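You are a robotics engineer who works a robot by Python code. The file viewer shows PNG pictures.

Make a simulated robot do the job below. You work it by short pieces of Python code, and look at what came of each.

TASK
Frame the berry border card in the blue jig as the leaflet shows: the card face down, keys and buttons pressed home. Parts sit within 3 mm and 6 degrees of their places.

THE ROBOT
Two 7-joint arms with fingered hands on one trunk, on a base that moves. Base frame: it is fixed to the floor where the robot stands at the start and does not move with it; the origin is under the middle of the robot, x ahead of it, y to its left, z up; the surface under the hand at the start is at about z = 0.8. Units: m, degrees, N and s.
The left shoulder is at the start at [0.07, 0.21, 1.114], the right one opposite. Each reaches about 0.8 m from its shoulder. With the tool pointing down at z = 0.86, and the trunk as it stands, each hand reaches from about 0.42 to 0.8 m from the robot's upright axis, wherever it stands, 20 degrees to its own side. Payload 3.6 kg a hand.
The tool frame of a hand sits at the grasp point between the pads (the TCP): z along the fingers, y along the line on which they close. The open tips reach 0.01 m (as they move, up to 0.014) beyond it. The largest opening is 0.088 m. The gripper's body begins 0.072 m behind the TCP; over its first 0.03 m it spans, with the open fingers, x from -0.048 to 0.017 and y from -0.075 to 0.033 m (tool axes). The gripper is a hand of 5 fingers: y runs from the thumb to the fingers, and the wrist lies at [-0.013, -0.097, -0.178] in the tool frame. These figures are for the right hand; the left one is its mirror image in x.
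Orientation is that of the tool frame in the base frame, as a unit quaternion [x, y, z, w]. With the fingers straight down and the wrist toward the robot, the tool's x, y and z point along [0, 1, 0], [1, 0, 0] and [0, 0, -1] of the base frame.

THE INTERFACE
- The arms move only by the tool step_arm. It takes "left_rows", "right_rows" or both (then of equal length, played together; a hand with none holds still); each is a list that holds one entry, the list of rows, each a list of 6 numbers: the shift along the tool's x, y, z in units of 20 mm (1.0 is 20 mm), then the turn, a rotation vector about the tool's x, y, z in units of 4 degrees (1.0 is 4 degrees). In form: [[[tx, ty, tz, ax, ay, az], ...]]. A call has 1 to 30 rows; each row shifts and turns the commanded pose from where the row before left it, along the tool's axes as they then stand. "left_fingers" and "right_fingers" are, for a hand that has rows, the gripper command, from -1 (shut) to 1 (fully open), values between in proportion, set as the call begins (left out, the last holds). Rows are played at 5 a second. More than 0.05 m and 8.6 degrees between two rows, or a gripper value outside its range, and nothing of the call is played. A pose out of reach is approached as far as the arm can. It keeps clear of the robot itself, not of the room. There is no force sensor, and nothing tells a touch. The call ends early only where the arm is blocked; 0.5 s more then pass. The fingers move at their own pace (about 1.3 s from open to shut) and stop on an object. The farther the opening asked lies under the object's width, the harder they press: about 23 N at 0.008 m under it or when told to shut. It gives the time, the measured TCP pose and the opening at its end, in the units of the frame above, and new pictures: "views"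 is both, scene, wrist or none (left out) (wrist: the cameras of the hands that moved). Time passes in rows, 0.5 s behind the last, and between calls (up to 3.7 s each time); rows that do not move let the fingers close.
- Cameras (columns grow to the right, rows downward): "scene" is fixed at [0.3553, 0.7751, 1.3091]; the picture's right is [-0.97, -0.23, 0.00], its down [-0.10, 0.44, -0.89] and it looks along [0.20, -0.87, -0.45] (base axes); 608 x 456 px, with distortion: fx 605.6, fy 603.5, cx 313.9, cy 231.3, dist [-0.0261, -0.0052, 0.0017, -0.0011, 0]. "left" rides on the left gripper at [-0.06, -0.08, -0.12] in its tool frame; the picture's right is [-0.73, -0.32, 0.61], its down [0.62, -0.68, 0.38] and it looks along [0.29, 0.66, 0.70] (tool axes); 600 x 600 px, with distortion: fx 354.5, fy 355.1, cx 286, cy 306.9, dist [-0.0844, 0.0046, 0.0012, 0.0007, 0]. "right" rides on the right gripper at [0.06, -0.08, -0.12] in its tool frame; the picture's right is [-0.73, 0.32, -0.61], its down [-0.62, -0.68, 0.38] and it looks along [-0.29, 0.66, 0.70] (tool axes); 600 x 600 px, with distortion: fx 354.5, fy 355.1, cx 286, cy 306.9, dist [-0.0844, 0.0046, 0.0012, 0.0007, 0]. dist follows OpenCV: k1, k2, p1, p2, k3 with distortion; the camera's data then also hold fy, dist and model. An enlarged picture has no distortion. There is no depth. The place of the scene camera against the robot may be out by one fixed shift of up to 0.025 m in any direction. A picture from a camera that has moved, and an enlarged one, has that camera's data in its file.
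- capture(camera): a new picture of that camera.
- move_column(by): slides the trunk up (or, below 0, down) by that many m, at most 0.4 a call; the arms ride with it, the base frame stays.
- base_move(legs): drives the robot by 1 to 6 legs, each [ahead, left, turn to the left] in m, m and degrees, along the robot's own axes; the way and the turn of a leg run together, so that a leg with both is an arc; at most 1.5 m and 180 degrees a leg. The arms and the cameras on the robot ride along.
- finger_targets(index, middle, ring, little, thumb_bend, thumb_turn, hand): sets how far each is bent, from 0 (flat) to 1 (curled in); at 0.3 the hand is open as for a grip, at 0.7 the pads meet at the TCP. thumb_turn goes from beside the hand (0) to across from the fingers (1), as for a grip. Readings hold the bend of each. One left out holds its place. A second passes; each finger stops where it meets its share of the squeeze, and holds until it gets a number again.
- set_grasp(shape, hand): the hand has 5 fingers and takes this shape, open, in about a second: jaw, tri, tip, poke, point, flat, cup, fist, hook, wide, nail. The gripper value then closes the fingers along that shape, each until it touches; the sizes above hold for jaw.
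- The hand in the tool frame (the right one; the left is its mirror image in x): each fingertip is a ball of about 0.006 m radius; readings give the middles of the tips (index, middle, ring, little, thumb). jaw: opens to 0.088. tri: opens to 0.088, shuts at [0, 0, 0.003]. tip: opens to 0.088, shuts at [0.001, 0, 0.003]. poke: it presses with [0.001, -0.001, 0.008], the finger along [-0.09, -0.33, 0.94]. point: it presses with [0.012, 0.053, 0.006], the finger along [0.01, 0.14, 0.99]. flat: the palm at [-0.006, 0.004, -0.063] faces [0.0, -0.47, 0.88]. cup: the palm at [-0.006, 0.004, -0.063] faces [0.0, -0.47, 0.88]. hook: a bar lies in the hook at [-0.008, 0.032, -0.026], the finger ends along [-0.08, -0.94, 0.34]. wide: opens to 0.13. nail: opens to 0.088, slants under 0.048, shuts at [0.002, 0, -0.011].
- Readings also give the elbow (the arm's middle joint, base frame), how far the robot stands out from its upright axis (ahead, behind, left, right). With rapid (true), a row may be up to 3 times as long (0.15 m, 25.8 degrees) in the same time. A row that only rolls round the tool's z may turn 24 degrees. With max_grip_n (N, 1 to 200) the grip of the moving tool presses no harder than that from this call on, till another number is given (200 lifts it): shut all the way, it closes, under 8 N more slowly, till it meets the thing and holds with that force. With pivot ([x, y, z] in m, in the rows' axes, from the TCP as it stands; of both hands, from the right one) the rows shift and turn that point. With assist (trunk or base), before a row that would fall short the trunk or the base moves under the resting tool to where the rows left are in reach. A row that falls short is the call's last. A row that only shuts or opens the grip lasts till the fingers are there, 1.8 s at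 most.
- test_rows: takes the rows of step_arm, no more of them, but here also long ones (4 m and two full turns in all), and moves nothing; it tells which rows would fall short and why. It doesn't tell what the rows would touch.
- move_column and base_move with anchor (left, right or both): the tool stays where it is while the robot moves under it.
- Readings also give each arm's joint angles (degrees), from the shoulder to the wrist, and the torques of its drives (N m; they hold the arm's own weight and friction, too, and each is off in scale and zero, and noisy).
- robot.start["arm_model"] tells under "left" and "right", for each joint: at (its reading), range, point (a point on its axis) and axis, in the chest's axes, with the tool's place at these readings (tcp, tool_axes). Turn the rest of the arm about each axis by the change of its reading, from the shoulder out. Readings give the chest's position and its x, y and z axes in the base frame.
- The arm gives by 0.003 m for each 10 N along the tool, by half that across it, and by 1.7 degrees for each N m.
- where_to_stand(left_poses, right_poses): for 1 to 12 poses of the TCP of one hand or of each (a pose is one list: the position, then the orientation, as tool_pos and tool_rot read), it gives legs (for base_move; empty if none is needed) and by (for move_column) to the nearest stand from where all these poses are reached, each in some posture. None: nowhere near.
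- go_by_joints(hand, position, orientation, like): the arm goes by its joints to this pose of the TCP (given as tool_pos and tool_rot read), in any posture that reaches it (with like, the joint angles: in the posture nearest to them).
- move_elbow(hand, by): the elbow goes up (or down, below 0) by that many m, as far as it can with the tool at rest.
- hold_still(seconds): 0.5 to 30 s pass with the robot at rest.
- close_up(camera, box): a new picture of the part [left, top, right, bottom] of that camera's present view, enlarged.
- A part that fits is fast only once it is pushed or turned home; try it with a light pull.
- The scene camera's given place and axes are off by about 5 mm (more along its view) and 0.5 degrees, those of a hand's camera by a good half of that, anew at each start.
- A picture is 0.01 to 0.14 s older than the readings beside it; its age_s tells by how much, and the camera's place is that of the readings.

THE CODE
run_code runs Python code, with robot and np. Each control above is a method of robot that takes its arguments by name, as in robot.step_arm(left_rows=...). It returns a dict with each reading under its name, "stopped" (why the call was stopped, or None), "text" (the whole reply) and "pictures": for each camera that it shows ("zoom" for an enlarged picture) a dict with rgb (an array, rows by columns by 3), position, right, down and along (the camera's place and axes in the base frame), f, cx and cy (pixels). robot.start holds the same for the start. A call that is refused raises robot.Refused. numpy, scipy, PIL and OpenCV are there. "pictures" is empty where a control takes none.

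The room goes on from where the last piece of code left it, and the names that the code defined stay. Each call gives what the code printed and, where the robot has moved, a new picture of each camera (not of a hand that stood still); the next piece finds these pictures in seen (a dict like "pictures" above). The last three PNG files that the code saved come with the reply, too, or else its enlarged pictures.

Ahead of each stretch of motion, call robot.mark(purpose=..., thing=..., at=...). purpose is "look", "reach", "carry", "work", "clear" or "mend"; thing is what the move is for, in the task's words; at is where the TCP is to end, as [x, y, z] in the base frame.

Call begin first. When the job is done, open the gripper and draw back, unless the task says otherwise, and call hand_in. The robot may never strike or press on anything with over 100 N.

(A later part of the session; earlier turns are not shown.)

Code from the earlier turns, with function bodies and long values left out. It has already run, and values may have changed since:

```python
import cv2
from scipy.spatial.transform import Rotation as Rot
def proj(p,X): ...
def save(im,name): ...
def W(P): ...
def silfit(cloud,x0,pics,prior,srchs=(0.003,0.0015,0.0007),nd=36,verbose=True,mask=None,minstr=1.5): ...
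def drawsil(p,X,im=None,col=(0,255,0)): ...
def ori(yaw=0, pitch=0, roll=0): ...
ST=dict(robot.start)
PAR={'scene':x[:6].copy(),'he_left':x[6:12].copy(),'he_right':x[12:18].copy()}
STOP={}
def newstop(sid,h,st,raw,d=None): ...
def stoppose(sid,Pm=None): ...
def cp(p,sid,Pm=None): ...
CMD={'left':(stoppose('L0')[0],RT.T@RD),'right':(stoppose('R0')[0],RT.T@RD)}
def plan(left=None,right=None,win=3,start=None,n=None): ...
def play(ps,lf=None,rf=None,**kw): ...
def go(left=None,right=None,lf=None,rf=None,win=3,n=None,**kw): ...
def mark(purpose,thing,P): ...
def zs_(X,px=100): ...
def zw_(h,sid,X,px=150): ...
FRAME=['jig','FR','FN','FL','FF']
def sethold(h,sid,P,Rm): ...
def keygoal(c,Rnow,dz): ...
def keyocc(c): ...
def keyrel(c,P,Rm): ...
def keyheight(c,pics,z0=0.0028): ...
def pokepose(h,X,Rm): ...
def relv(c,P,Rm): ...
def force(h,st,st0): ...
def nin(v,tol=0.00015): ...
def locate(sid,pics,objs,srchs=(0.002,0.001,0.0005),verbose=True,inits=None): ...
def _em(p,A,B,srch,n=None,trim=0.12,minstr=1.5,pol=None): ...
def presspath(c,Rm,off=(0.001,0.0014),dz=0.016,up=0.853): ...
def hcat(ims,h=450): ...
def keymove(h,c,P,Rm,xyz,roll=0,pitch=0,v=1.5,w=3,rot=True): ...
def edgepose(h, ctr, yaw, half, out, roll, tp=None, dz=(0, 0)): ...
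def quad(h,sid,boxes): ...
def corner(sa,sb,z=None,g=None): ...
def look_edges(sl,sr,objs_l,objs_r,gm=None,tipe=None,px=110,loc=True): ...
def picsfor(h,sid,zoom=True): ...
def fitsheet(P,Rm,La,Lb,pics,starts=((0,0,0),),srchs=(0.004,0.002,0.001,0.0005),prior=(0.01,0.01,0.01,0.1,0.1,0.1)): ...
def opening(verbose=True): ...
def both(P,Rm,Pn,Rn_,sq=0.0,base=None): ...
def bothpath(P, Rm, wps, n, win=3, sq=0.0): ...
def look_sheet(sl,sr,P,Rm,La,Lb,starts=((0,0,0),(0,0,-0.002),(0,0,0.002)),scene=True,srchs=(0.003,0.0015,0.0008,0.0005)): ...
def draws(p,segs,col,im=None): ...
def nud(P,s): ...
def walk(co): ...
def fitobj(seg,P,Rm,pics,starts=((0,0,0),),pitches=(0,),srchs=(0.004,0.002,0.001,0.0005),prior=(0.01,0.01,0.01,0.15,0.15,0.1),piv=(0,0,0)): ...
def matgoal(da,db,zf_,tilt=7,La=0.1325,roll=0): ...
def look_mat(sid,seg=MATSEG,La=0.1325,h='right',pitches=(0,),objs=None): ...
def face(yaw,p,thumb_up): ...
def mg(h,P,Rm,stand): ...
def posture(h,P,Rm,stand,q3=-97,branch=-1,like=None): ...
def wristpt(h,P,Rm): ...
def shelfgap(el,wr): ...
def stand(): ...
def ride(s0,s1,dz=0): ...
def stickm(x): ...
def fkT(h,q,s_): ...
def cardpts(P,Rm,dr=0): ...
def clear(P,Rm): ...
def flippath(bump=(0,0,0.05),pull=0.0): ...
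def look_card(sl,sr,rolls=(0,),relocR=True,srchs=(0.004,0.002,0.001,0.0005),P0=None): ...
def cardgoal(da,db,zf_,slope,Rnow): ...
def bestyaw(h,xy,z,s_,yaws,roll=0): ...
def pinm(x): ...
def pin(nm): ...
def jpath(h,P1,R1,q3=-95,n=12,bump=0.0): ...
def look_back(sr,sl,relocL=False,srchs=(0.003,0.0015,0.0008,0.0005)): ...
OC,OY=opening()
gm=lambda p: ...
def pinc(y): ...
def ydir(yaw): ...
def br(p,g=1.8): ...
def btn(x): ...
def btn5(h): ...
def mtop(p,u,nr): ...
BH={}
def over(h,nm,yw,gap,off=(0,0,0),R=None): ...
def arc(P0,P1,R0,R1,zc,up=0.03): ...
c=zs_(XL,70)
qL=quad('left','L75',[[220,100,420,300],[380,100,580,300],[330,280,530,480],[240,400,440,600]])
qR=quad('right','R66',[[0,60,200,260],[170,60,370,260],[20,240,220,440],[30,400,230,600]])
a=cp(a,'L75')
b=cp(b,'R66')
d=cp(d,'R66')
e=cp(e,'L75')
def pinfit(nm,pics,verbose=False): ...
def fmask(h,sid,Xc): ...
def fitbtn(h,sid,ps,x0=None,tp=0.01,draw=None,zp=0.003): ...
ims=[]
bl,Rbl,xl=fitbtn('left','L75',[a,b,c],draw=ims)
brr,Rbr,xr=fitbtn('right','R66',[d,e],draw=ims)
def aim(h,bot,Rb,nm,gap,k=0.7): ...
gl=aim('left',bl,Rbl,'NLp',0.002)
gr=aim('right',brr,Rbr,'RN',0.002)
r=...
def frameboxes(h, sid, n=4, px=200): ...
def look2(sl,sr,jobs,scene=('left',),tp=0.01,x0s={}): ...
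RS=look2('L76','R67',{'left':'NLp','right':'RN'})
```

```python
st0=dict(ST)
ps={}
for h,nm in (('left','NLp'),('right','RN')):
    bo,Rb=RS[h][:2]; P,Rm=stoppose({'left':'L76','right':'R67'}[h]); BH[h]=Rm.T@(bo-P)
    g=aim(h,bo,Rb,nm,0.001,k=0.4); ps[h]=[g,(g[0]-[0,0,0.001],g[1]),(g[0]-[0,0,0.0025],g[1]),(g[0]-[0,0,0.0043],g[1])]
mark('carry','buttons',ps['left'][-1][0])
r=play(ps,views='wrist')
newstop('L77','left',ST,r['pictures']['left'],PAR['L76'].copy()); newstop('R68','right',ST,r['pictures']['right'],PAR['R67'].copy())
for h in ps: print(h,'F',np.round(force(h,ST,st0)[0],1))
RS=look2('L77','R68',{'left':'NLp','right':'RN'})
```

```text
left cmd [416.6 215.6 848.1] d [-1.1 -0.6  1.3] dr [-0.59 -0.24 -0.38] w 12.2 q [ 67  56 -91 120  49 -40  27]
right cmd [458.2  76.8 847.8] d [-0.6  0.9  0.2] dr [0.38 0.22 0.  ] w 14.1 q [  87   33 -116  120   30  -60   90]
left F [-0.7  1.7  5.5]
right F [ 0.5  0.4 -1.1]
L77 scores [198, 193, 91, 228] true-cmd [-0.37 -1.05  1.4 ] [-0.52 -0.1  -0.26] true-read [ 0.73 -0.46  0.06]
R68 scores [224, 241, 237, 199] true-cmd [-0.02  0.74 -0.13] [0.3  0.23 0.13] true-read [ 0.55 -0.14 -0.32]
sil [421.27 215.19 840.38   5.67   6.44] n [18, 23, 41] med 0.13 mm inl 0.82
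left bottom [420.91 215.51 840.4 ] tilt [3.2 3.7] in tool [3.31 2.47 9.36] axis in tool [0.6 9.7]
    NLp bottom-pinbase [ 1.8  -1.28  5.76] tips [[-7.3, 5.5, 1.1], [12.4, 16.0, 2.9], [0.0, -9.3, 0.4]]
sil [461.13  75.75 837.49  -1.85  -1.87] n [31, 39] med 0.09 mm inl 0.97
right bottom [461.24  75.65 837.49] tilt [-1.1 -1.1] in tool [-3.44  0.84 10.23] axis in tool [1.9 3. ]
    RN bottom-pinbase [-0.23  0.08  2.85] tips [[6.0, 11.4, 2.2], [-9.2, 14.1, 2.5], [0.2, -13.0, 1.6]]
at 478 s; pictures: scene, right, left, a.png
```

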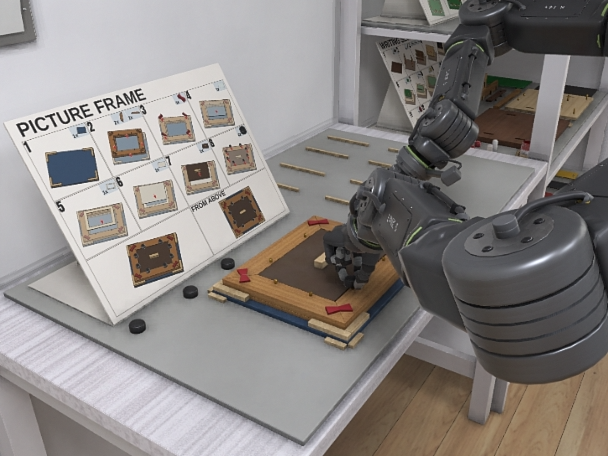

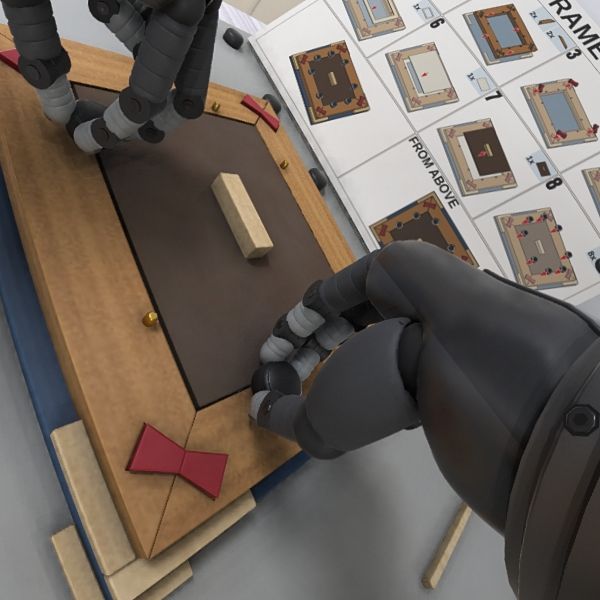

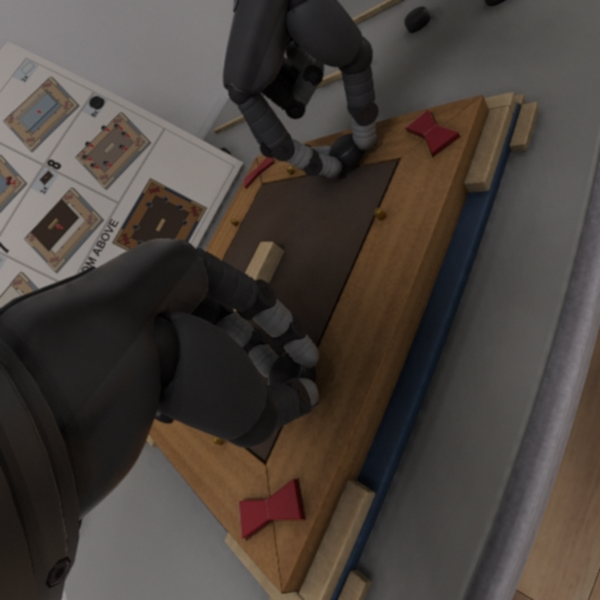

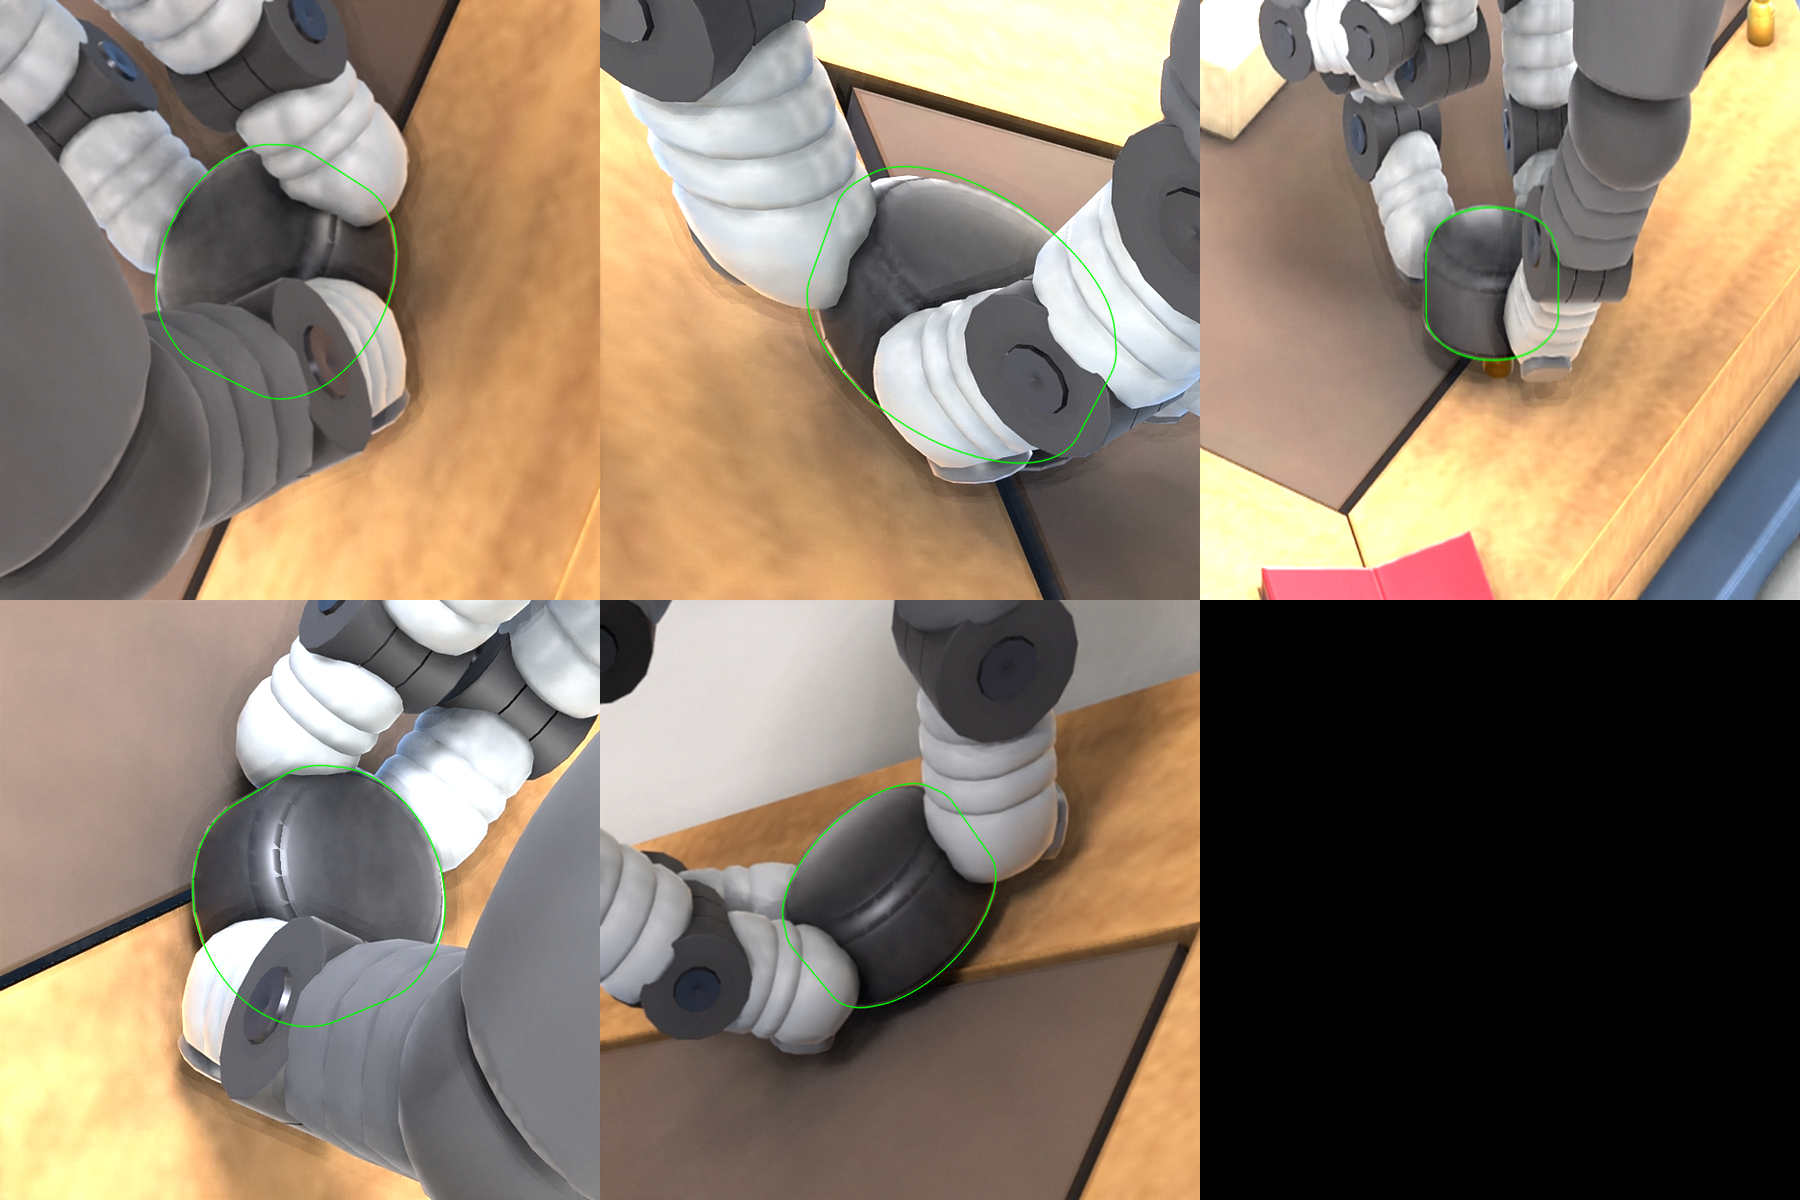

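```python
bo,Rb=RS['left'][:2]; P,Rm=stoppose('L77'); BH['left']=Rm.T@(bo-P)
g=aim('left',bo,Rb,'NLp',0.0,k=0.6); g=(np.r_[g[0][:2],CMD['left'][0][2]+0.004],g[1])
mark('mend','buttons',g[0])
c0=CMD['left']
r=play({'left':[(c0[0]+[0,0,0.003],c0[1]),g]},views='wrist',max_grip_n=9)
newstop('L78','left',ST,r['pictures']['left'],PAR['L76'].copy())
RL=look2('L78','R68',{'left':'NLp'})
```

```text
left cmd [414.5 217.1 852.1] d [ 0.2 -1.   0.1] dr [-0.3  -0.02 -0.36] w 14.7 q [ 65  58 -90 122  47 -37  28]
L78 scores [201, 157, 213, 154] true-cmd [ 0.24 -0.98 -1.27] [-0.18 -0.26 -0.13] true-read [ 0.04  0.04 -1.42]
R68 scores [235, 236, 222, 205] true-cmd [ 0.17  1.02 -0.08] [0.27 0.2  0.13] true-read [ 0.74  0.14 -0.27]
sil [419.35 219.14 841.24   4.88  -2.27] n [28, 41, 31] med 0.10 mm inl 0.74
left bottom [419.47 219.41 841.25] tilt [ 2.8 -1.3] in tool [5.2  0.68 9.82] axis in tool [-1.9  8.3]
    NLp bottom-pinbase [0.37 2.62 6.6 ] tips [[-6.5, 7.7, 2.5], [6.6, 14.8, 2.2], [0.4, -13.6, 1.9]]
at 479 s; pictures: scene, left, a.png
```

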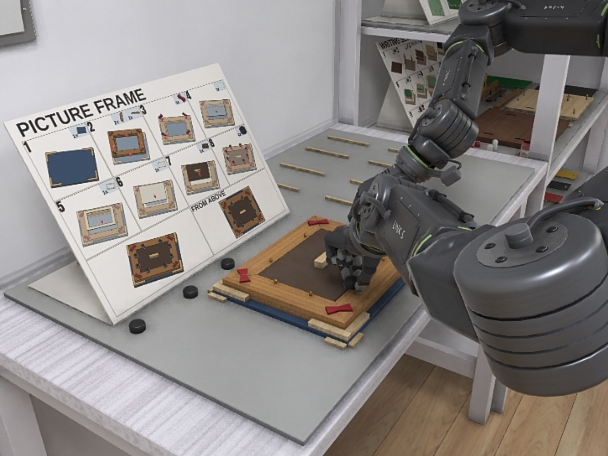

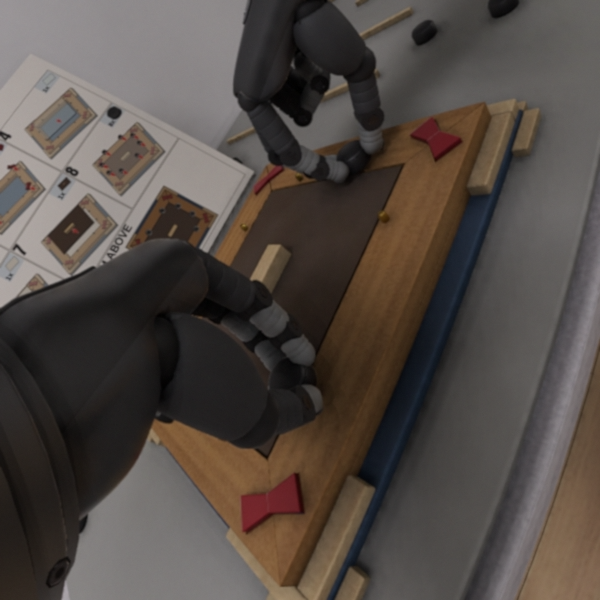

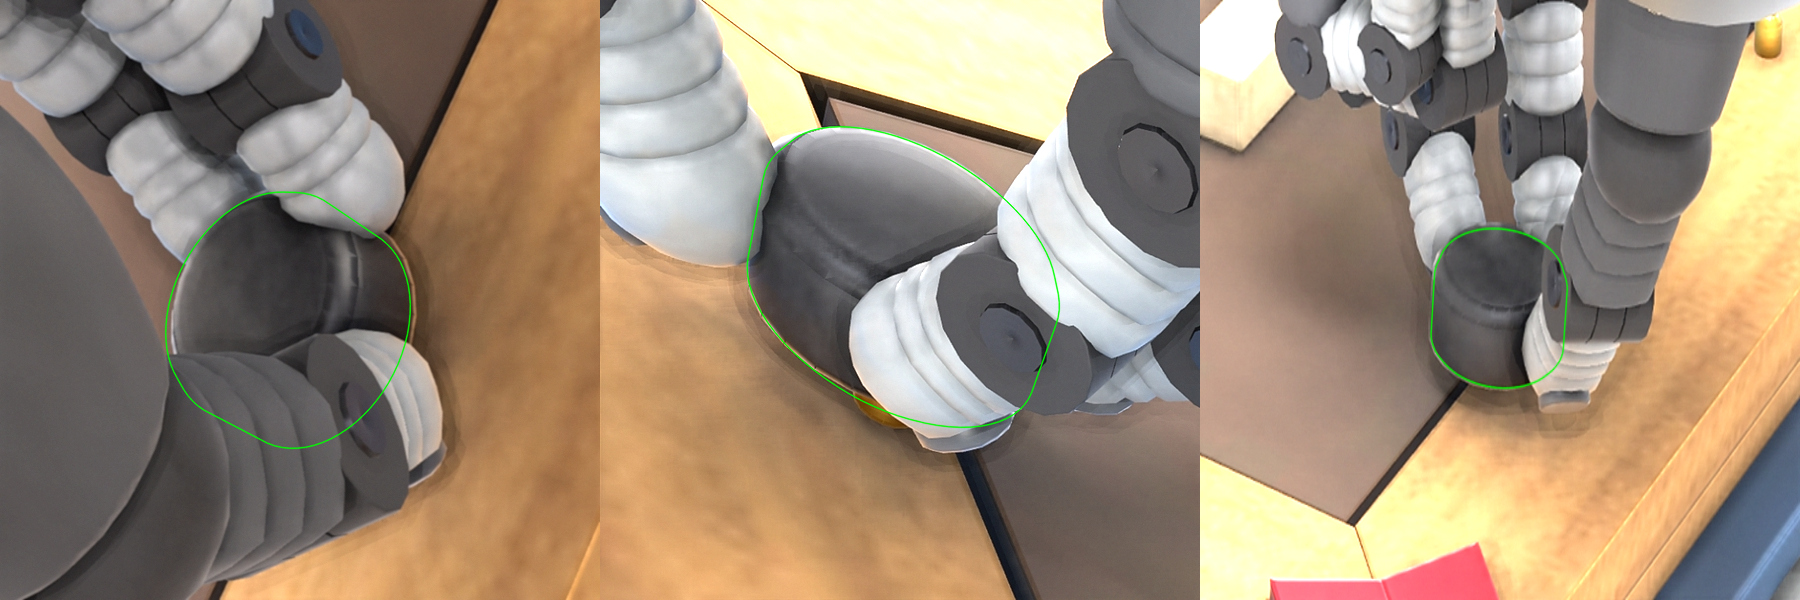

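```python
st0=dict(ST); c0=CMD['left']
bo,Rb=RL['left'][:2]; P,Rm=stoppose('L78'); BH['left']=Rm.T@(bo-P)
ps=[(c0[0]+np.array(dv)/1000,c0[1]) for dv in ((-0.3,-1.8,0),(-0.5,-2.8,-1.2),(-0.6,-3.2,-2.5),(-0.7,-3.5,-4),(-0.7,-3.5,-5))]
mark('carry','buttons',ps[-1][0])
r=play({'left':ps},views='wrist')
newstop('L79','left',ST,r['pictures']['left'],PAR['L77'].copy()); print(np.round(force('left',ST,st0)[0],1))
RL=look2('L79','R68',{'left':'NLp'})
```

```text
left cmd [413.8 213.6 847.1] d [-0.1 -1.7  0.1] dr [-0.34 -0.17 -0.14] w 15.8 q [ 64  57 -90 121  45 -38  29]
[-0.6  2.5  1.3]
L79 scores [190, 136, 116, 142] true-cmd [ 0.72 -1.22 -0.28] [-0.19 -0.1  -0.31] true-read [ 0.81  0.46 -0.43]
R68 scores [238, 231, 219, 202] true-cmd [ 0.28  1.09 -0.23] [0.27 0.2  0.17] true-read [ 0.85  0.21 -0.42]
sil [418.19 215.83 837.85   7.27 -14.43] n [21, 36, 44] med 0.11 mm inl 0.93
left bottom [418.99 216.24 837.92] tilt [ 4.2 -8.3] in tool [5.55 0.24 9.06] axis in tool [-7.1  3.2]
    NLp bottom-pinbase [-0.11 -0.55  3.28] tips [[-7.1, 6.7, 1.8], [7.1, 14.5, 1.9], [0.4, -13.6, 1.9]]
at 481 s; pictures: scene, left, a.png
```

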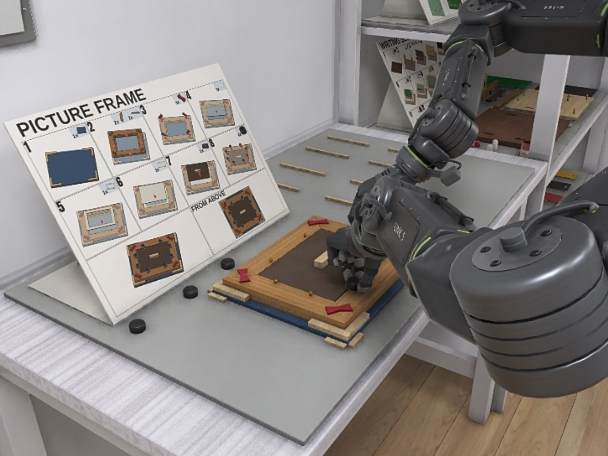

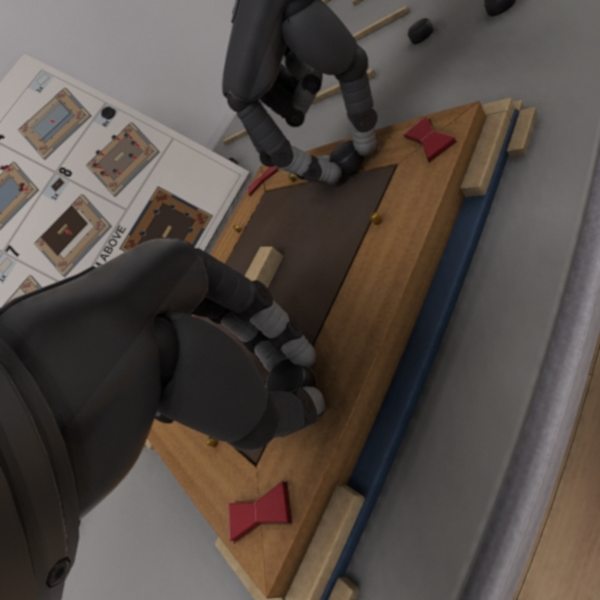

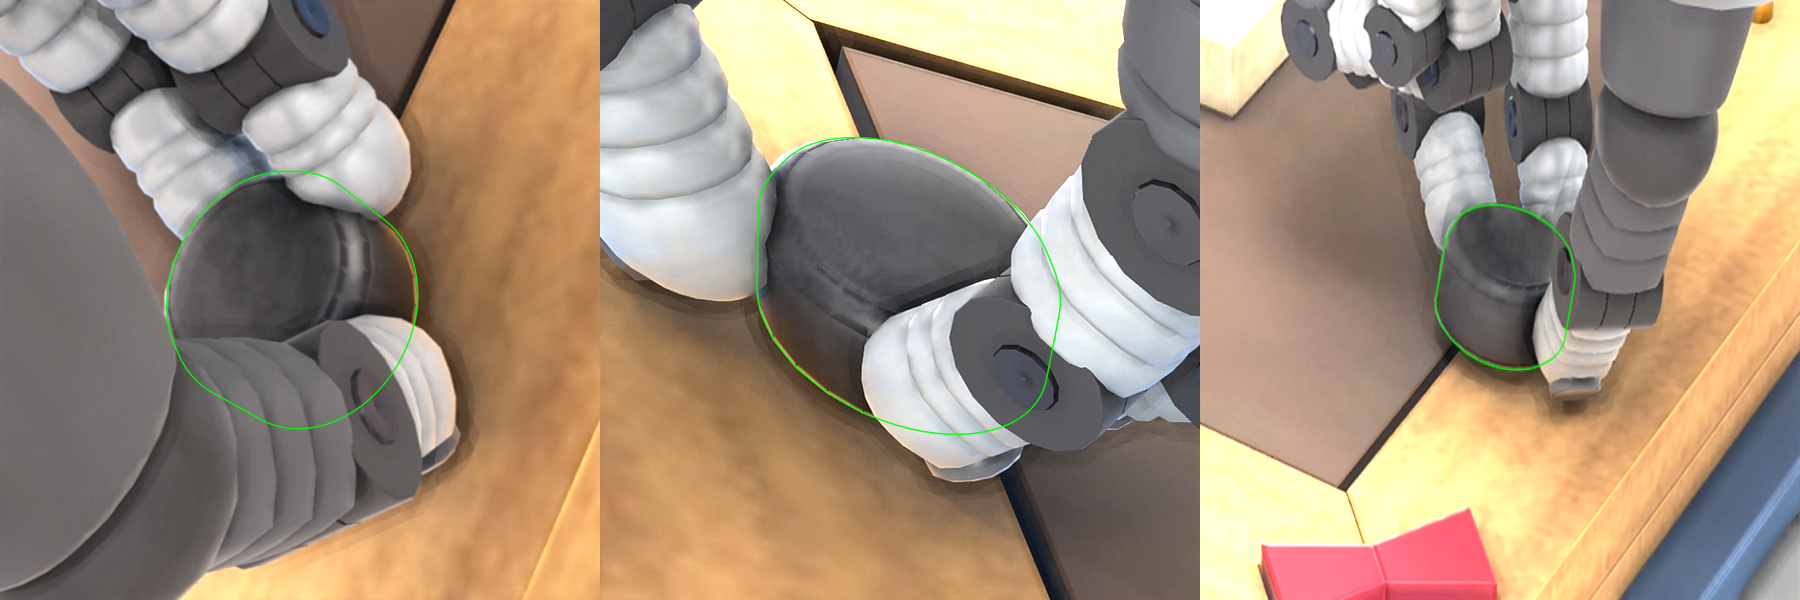

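```python
st0=dict(ST); cR0=CMD['right']; cL0=CMD['left']
mark('work','buttons',cR0[0]-[0,0,0.011])
psr=[(cR0[0]-[0,0,dz/1000],cR0[1]) for dz in (2,4,6.5,9,11,11)]
psl=[cL0,cL0,(cL0[0]+[0,0,0.002],cL0[1]),(cL0[0]+[0,0,0.007],cL0[1]),(cL0[0]+[0.001,0.001,0.014],cL0[1]),(cL0[0]+[0.002,0.002,0.019],cL0[1])]
r=play({'left':psl,'right':psr},lf=0.032,views='wrist',max_grip_n=16)
newstop('L80','left',ST,r['pictures']['left'],PAR['L76'].copy()); newstop('R69','right',ST,r['pictures']['right'],PAR['R68'].copy())
print(np.round(force('right',ST,st0)[0],1))
RS=look2('L80','R69',{'right':'RN'})
def freebtn(nm,pics,x0=None,draw=None,masks=(),tp=0.01):
    x0=np.r_[pin(nm)+[0,0,0.0005],0,0] if x0 is None else x0
    m=(lambda p,u,nr: all(k(p,u,nr) for k in masks)) if masks else None
    x=silfit(btn5('right'),x0,pics,[0.002,0.002,0.003,tp,tp],nd=72,mask=m,srchs=(0.002,0.001,0.0005))
    Rb=Rot.from_rotvec([x[3]*10,x[4]*10,0]).as_matrix(); bot=x[:3]+[0,0,0.0056]-Rb[:,2]*0.0056
    print(nm,'bottom-pinbase',np.round((bot-pin(nm))*1000,2),'tilt',np.round(np.degrees(x[3:]*10),1))
    if draw is not None:
        for p in pics: draw.append(cv2.resize(drawsil(p,btn5('right')(x),br(p,1.7)),(600,600)))
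    return bot,Rb,x
X=pin('NLp')+[0,0,0.006]; ims=[]
freebtn('NLp',[zw_('left','L80',X,120),zw_('right','R69',X,100),zs_(X,70)],draw=ims,masks=[fmask('left','L80',X)])
save(np.hstack(ims),'b.png')
```

```text
left cmd [415.8 215.6 866.1] d [ 2.4 -1.1 -0.8] dr [-0.15 -0.2  -0.49] w 32.6 q [ 67  58 -89 122  49 -39  27]
right cmd [458.2  76.8 836.8] d [0.4 0.6 8.9] dr [0.34 0.47 0.33] w 16.6 q [  87   33 -116  119   30  -59   89]
[-3.1 -2.8 18.9]
L80 scores [202, 182, 184, 191] true-cmd [ 1.31 -0.81 -0.12] [-0.19 -0.13 -0.38] true-read [-1.09  0.25  0.63]
R69 scores [182, 156, 197, 160] true-cmd [0.18 0.68 7.36] [0.39 0.56 0.42] true-read [-0.2   0.1  -1.53]
sil [461.19  75.61 834.63  -7.6   -8.27] n [31, 30] med 0.10 mm inl 0.87
right bottom [461.65  75.18 834.67] tilt [-4.4 -4.7] in tool [-3.93  0.83  9.51] axis in tool [7.  1.7]
    RN bottom-pinbase [ 0.18 -0.39  0.02] tips [[6.9, 10.6, 3.2], [-7.7, 14.2, 2.8], [0.5, -12.7, 2.3]]
sil [419.25 216.4  835.34  -0.27   2.11] n [58, 72, 58] med 0.10 mm inl 0.92
NLp bottom-pinbase [ 0.03 -0.4   0.7 ] tilt [-0.2  1.2]
at 483 s; pictures: scene, right, left, a.png, b.png
```

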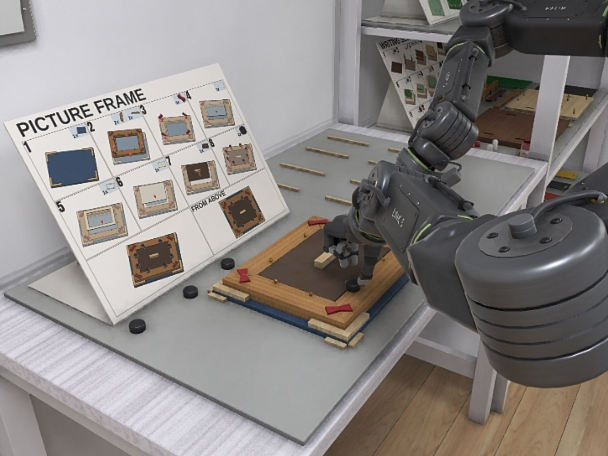

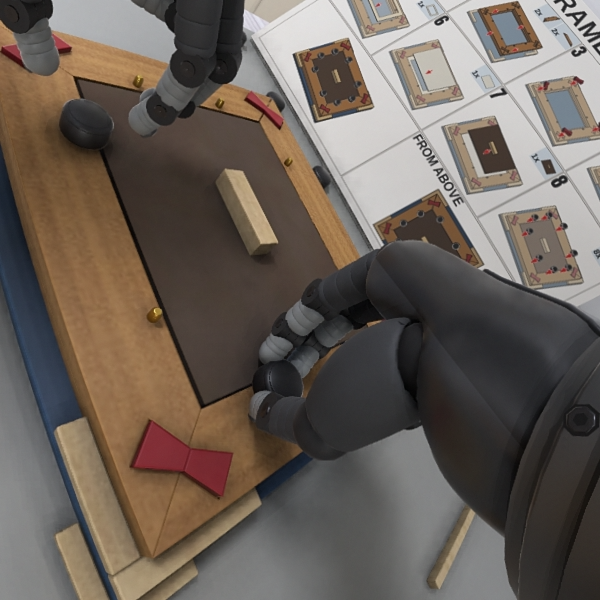

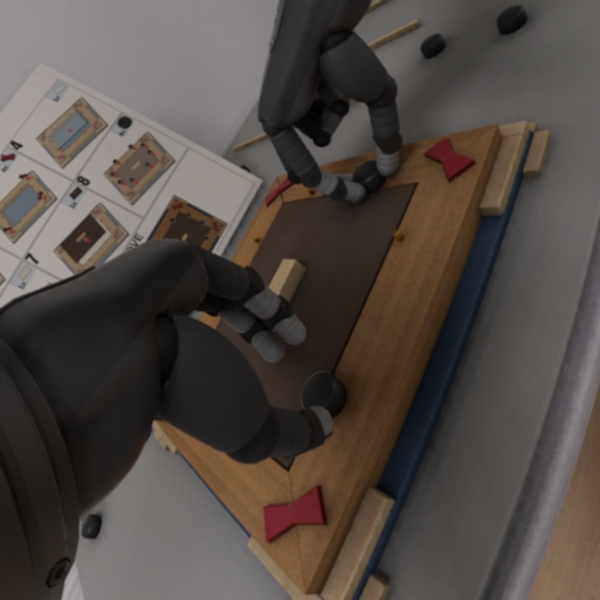

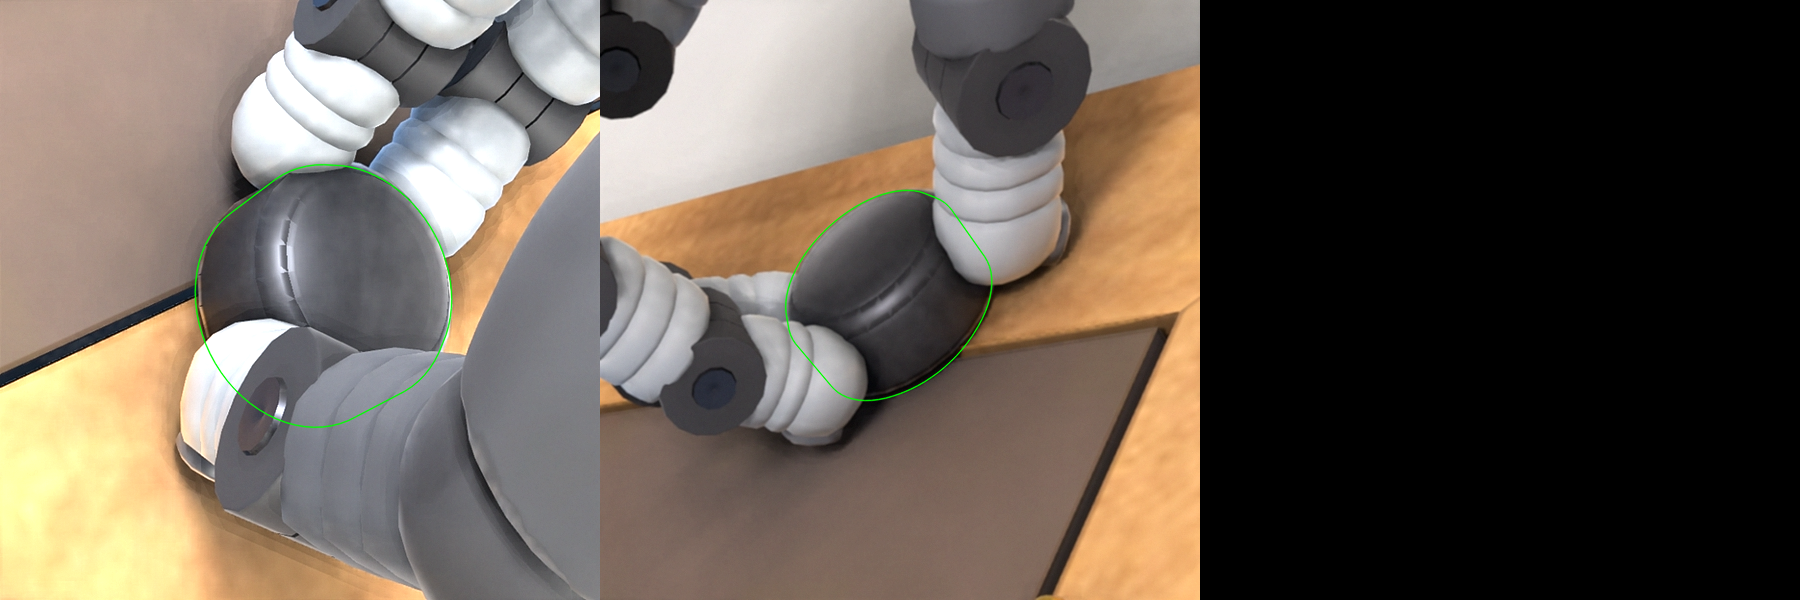

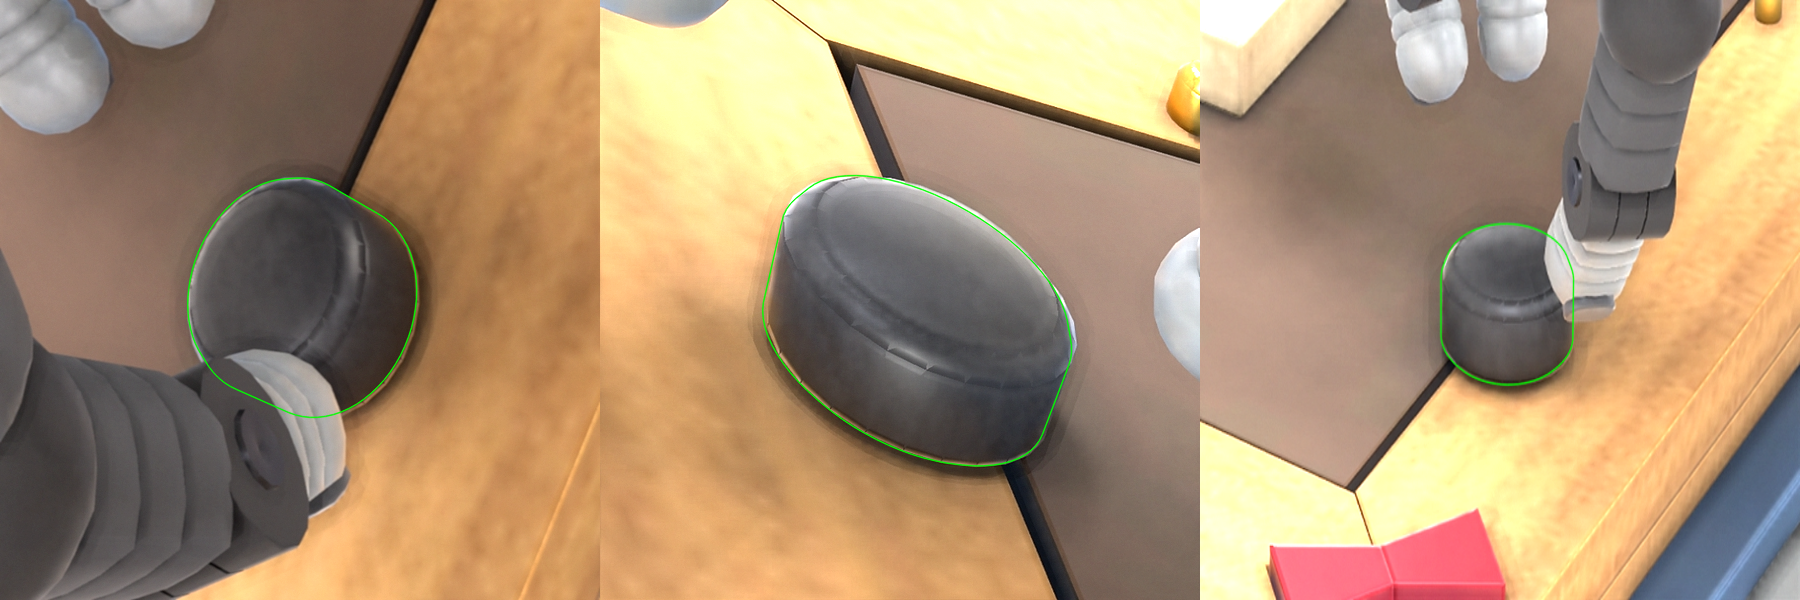

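```python
cR1=CMD['right']; cL1=CMD['left']; stP=dict(ST)
mark('work','buttons',cR1[0]+[0,0,0.0105])
psr=[(cR1[0]+[0,0,dz/1000],cR1[1]) for dz in (3,6,8,9.3,10.5)]
GLp=pin('NLp')+[0,0,0.0119+0.010+0.004]-0.0014*ydir(-35)-np.array([0.0006,-0.001,-0.001])
pl_=plan(left=[(GLp+[0,0,0.003],ori(-35),4,3),(GLp,ori(-35),4,3)],n=5,win=1)['left']
r=play({'left':pl_,'right':psr},lf=0.0,views='wrist')
newstop('L81','left',ST,r['pictures']['left'],PAR['L76'].copy()); newstop('R70','right',ST,r['pictures']['right'],PAR['R68'].copy())
print(np.round(force('right',ST,st0)[0],1))
RS=look2('L81','R70',{'right':'RN'})
X=pin('NLp')+[0,0,0.012]
save(hcat([br(zw_('left','L81',X,120),1.8),br(zw_('right','R70',X,120),1.6),br(zs_(X,70),1.6)],540),'b.png'); print(np.round(np.array(ST['left_fingertips'])[[0,1,4]]*1000,1))
```

```text
left cmd [417.4 218.6 861.5] d [ 0.9 -0.9 -0.4] dr [-0.32  0.04 -0.27] w 0.2 q [ 72  54 -93 119  58 -45  24]
right cmd [458.2  76.8 847.3] d [-0.4  0.9 -0. ] dr [0.38 0.22 0.16] w 16.2 q [  87   33 -115  120   29  -60   90]
[-0.6 -0.7  0.3]
L81 scores [207, 223, 185, 166] true-cmd [ 0.34 -1.15 -0.17] [-0.3  -0.03 -0.17] true-read [-0.59 -0.22  0.28]
R70 scores [248, 270, 259, 184] true-cmd [-0.15  0.72 -0.92] [0.32 0.22 0.17] true-read [ 0.2  -0.14 -0.91]
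sil [461.06  75.82 836.14   1.09  -2.1 ] n [30, 34] med 0.07 mm inl 0.91
right bottom [461.18  75.88 836.14] tilt [ 0.6 -1.2] in tool [-3.26  1.03 10.3 ] axis in tool [0.6 2. ]
    RN bottom-pinbase [-0.29  0.31  1.49] tips [[6.9, 10.6, 3.2], [-8.3, 14.8, 2.5], [1.9, -13.2, 1.5]]
[[-8.4  1.6  3.8]
 [ 9.4 -2.6  1.5]
 [ 0.2 -1.1  1.3]]
at 486 s; pictures: scene, left, a.png, b.png
```

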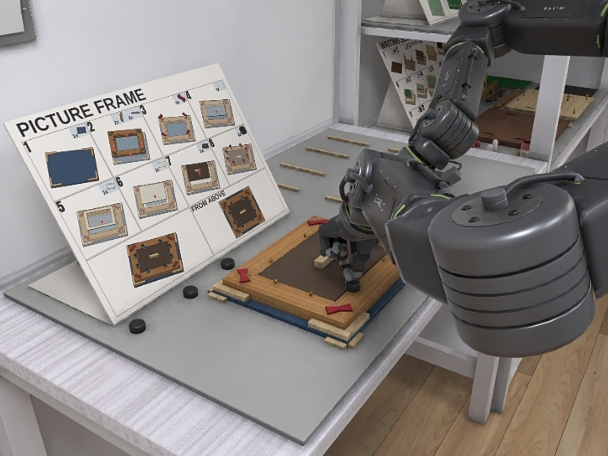

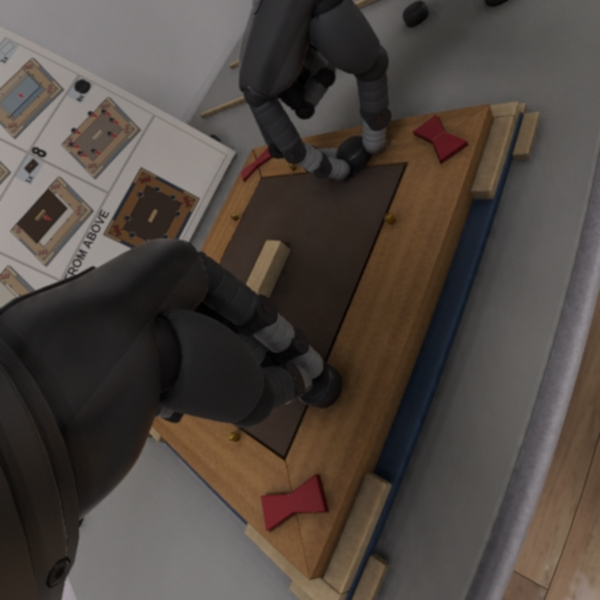

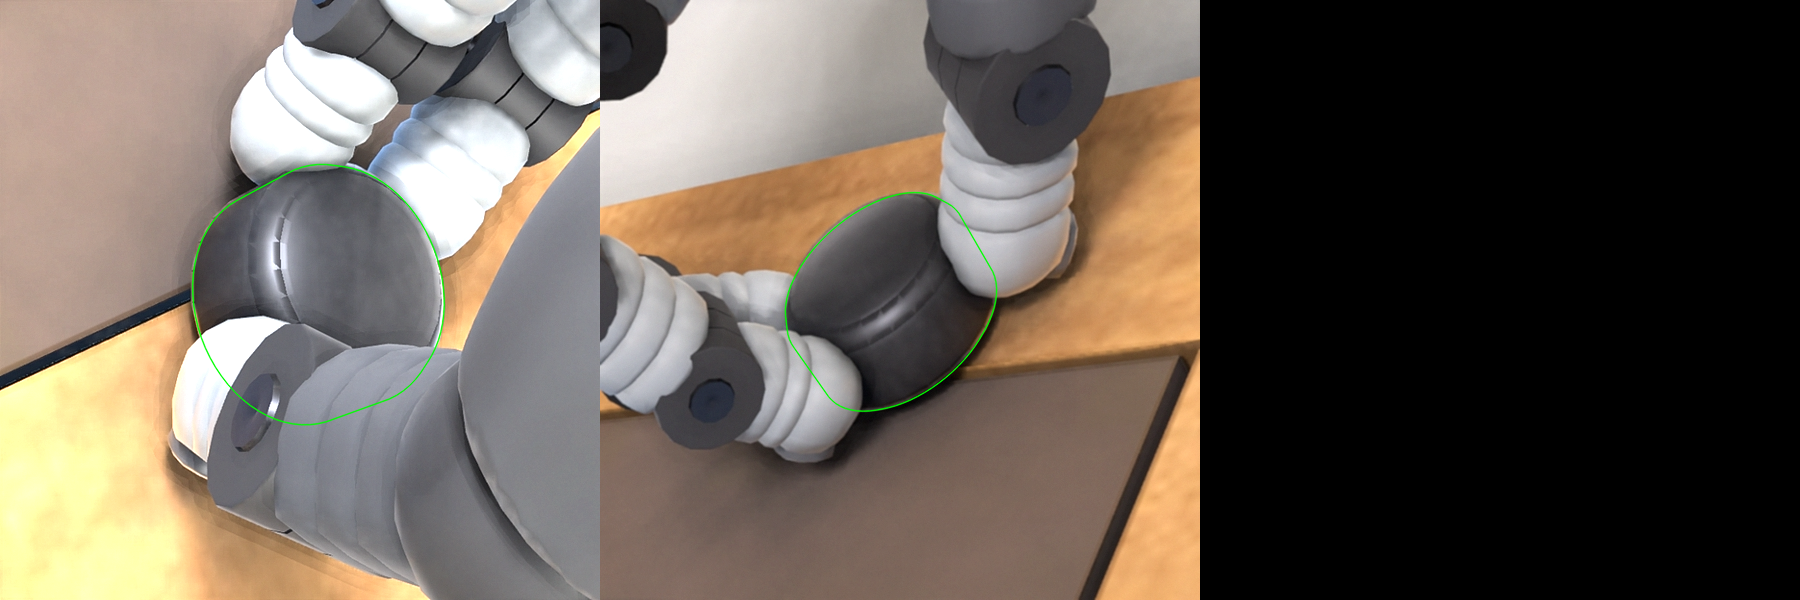

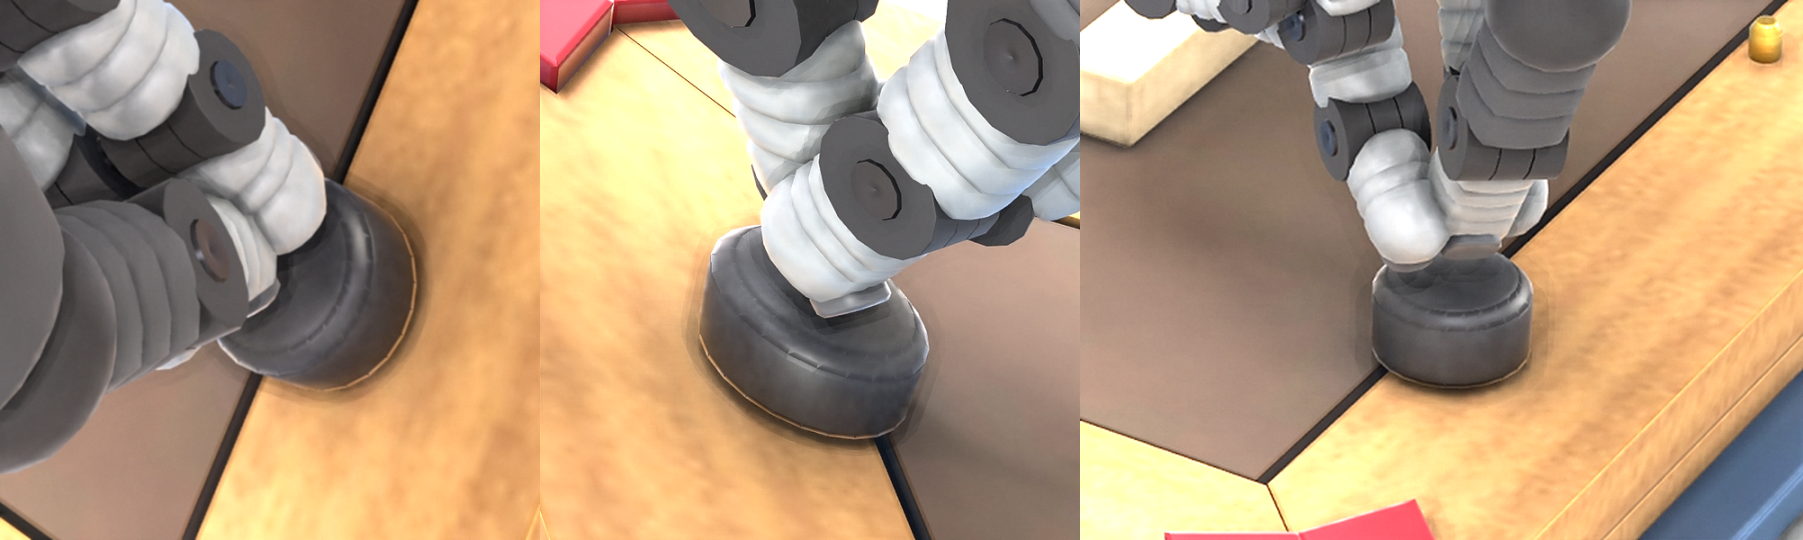

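```python
def presspose(h,nm,R,off,top=0.0119,gap=0.0):
    t=np.array(ST[h+'_fingertips'])[[0,1,4]]; i=int(np.argmax(t[:,2])); c=t[i].copy()
    c[:2]=0.88*c[:2]+0.12*t[2,:2]; c[2]+=0.007
    return pin(nm)+[0,0,top+gap]-R@c-np.array(off)
st0=dict(ST); Pc=presspose('left','NLp',ori(-35),(0.0004,-0.001,-0.001)); print(Pc,CMD['left'][0])
mark('work','buttons',Pc-[0,0,0.016])
psl=[(Pc+[0,0,dz/1000],ori(-35)) for dz in (3,1,-3,-7,-11,-14,-16,-16)]
psl[0]=(0.75*psl[0][0]+0.25*CMD['left'][0],ori(-35))
cR2=CMD['right']; psr=[(cR2[0]+[0,0,dz/1000],cR2[1]) for dz in (2,5,8,11,13,14,14,14)]
r=play({'left':psl,'right':psr},views='wrist',max_grip_n=12)
newstop('L82','left',ST,r['pictures']['left'],PAR['L79'].copy()); newstop('R71','right',ST,r['pictures']['right'],PAR['R70'].copy())
print(np.round(force('left',ST,st0)[0],1),np.round(np.array(ST['left_fingertips'])[[0,1,4]]*1000,1))
RS=look2('L82','R71',{'right':'RN'})
X=pin('NLp')+[0,0,0.006]; ims=[]
freebtn('NLp',[zw_('left','L82',X,120),zw_('right','R71',X,100),zs_(X,70)],draw=ims,masks=[fmask('left','L82',X)])
save(np.hstack(ims),'b.png')
```

```text
[0.4219 0.2246 0.8583] [0.4174 0.2186 0.8615]
left cmd [421.9 224.6 842.3] d [ 1.5 -2.  12.1] dr [-0.82 -0.62 -0.27] w 0.2 q [ 71  54 -93 117  59 -43  22]
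right cmd [458.2  76.8 861.3] d [1.5 1.3 0.3] dr [0.38 0.22 0.16] w 16.5 q [  90   33 -115  120   32  -60   89]
[ 0.1 -0.3 27.1] [[-6.5  0.7  2.8]
 [ 7.1 -3.3  1.3]
 [ 0.2 -1.1  1.3]]
L82 scores [219, 228, 124, 230] true-cmd [ 1.78 -2.88 12.21] [-0.69 -0.62 -0.2 ] true-read [ 0.29 -0.84  0.15]
R71 scores [241, 197, 226, 143] true-cmd [ 0.56  0.74 -0.24] [0.37 0.17 0.17] true-read [-0.95 -0.55 -0.53]
sil [462.12  75.79 850.71   3.13   2.71] n [34, 34] med 0.07 mm inl 0.90
right bottom [461.96  75.97 850.71] tilt [1.8 1.6] in tool [-3.26  1.11 10.42] axis in tool [-1.9  3.6]
    RN bottom-pinbase [ 0.5   0.4  16.07] tips [[6.9, 11.5, 2.9], [-8.3, 14.8, 2.5], [-0.1, -13.0, 2.0]]
sil [419.29 216.78 834.31  -0.77   0.7 ] n [52, 61, 51] med 0.08 mm inl 0.96
NLp bottom-pinbase [ 0.15 -0.05 -0.33] tilt [-0.4  0.4]
at 488 s; pictures: scene, right, left, a.png, b.png
```

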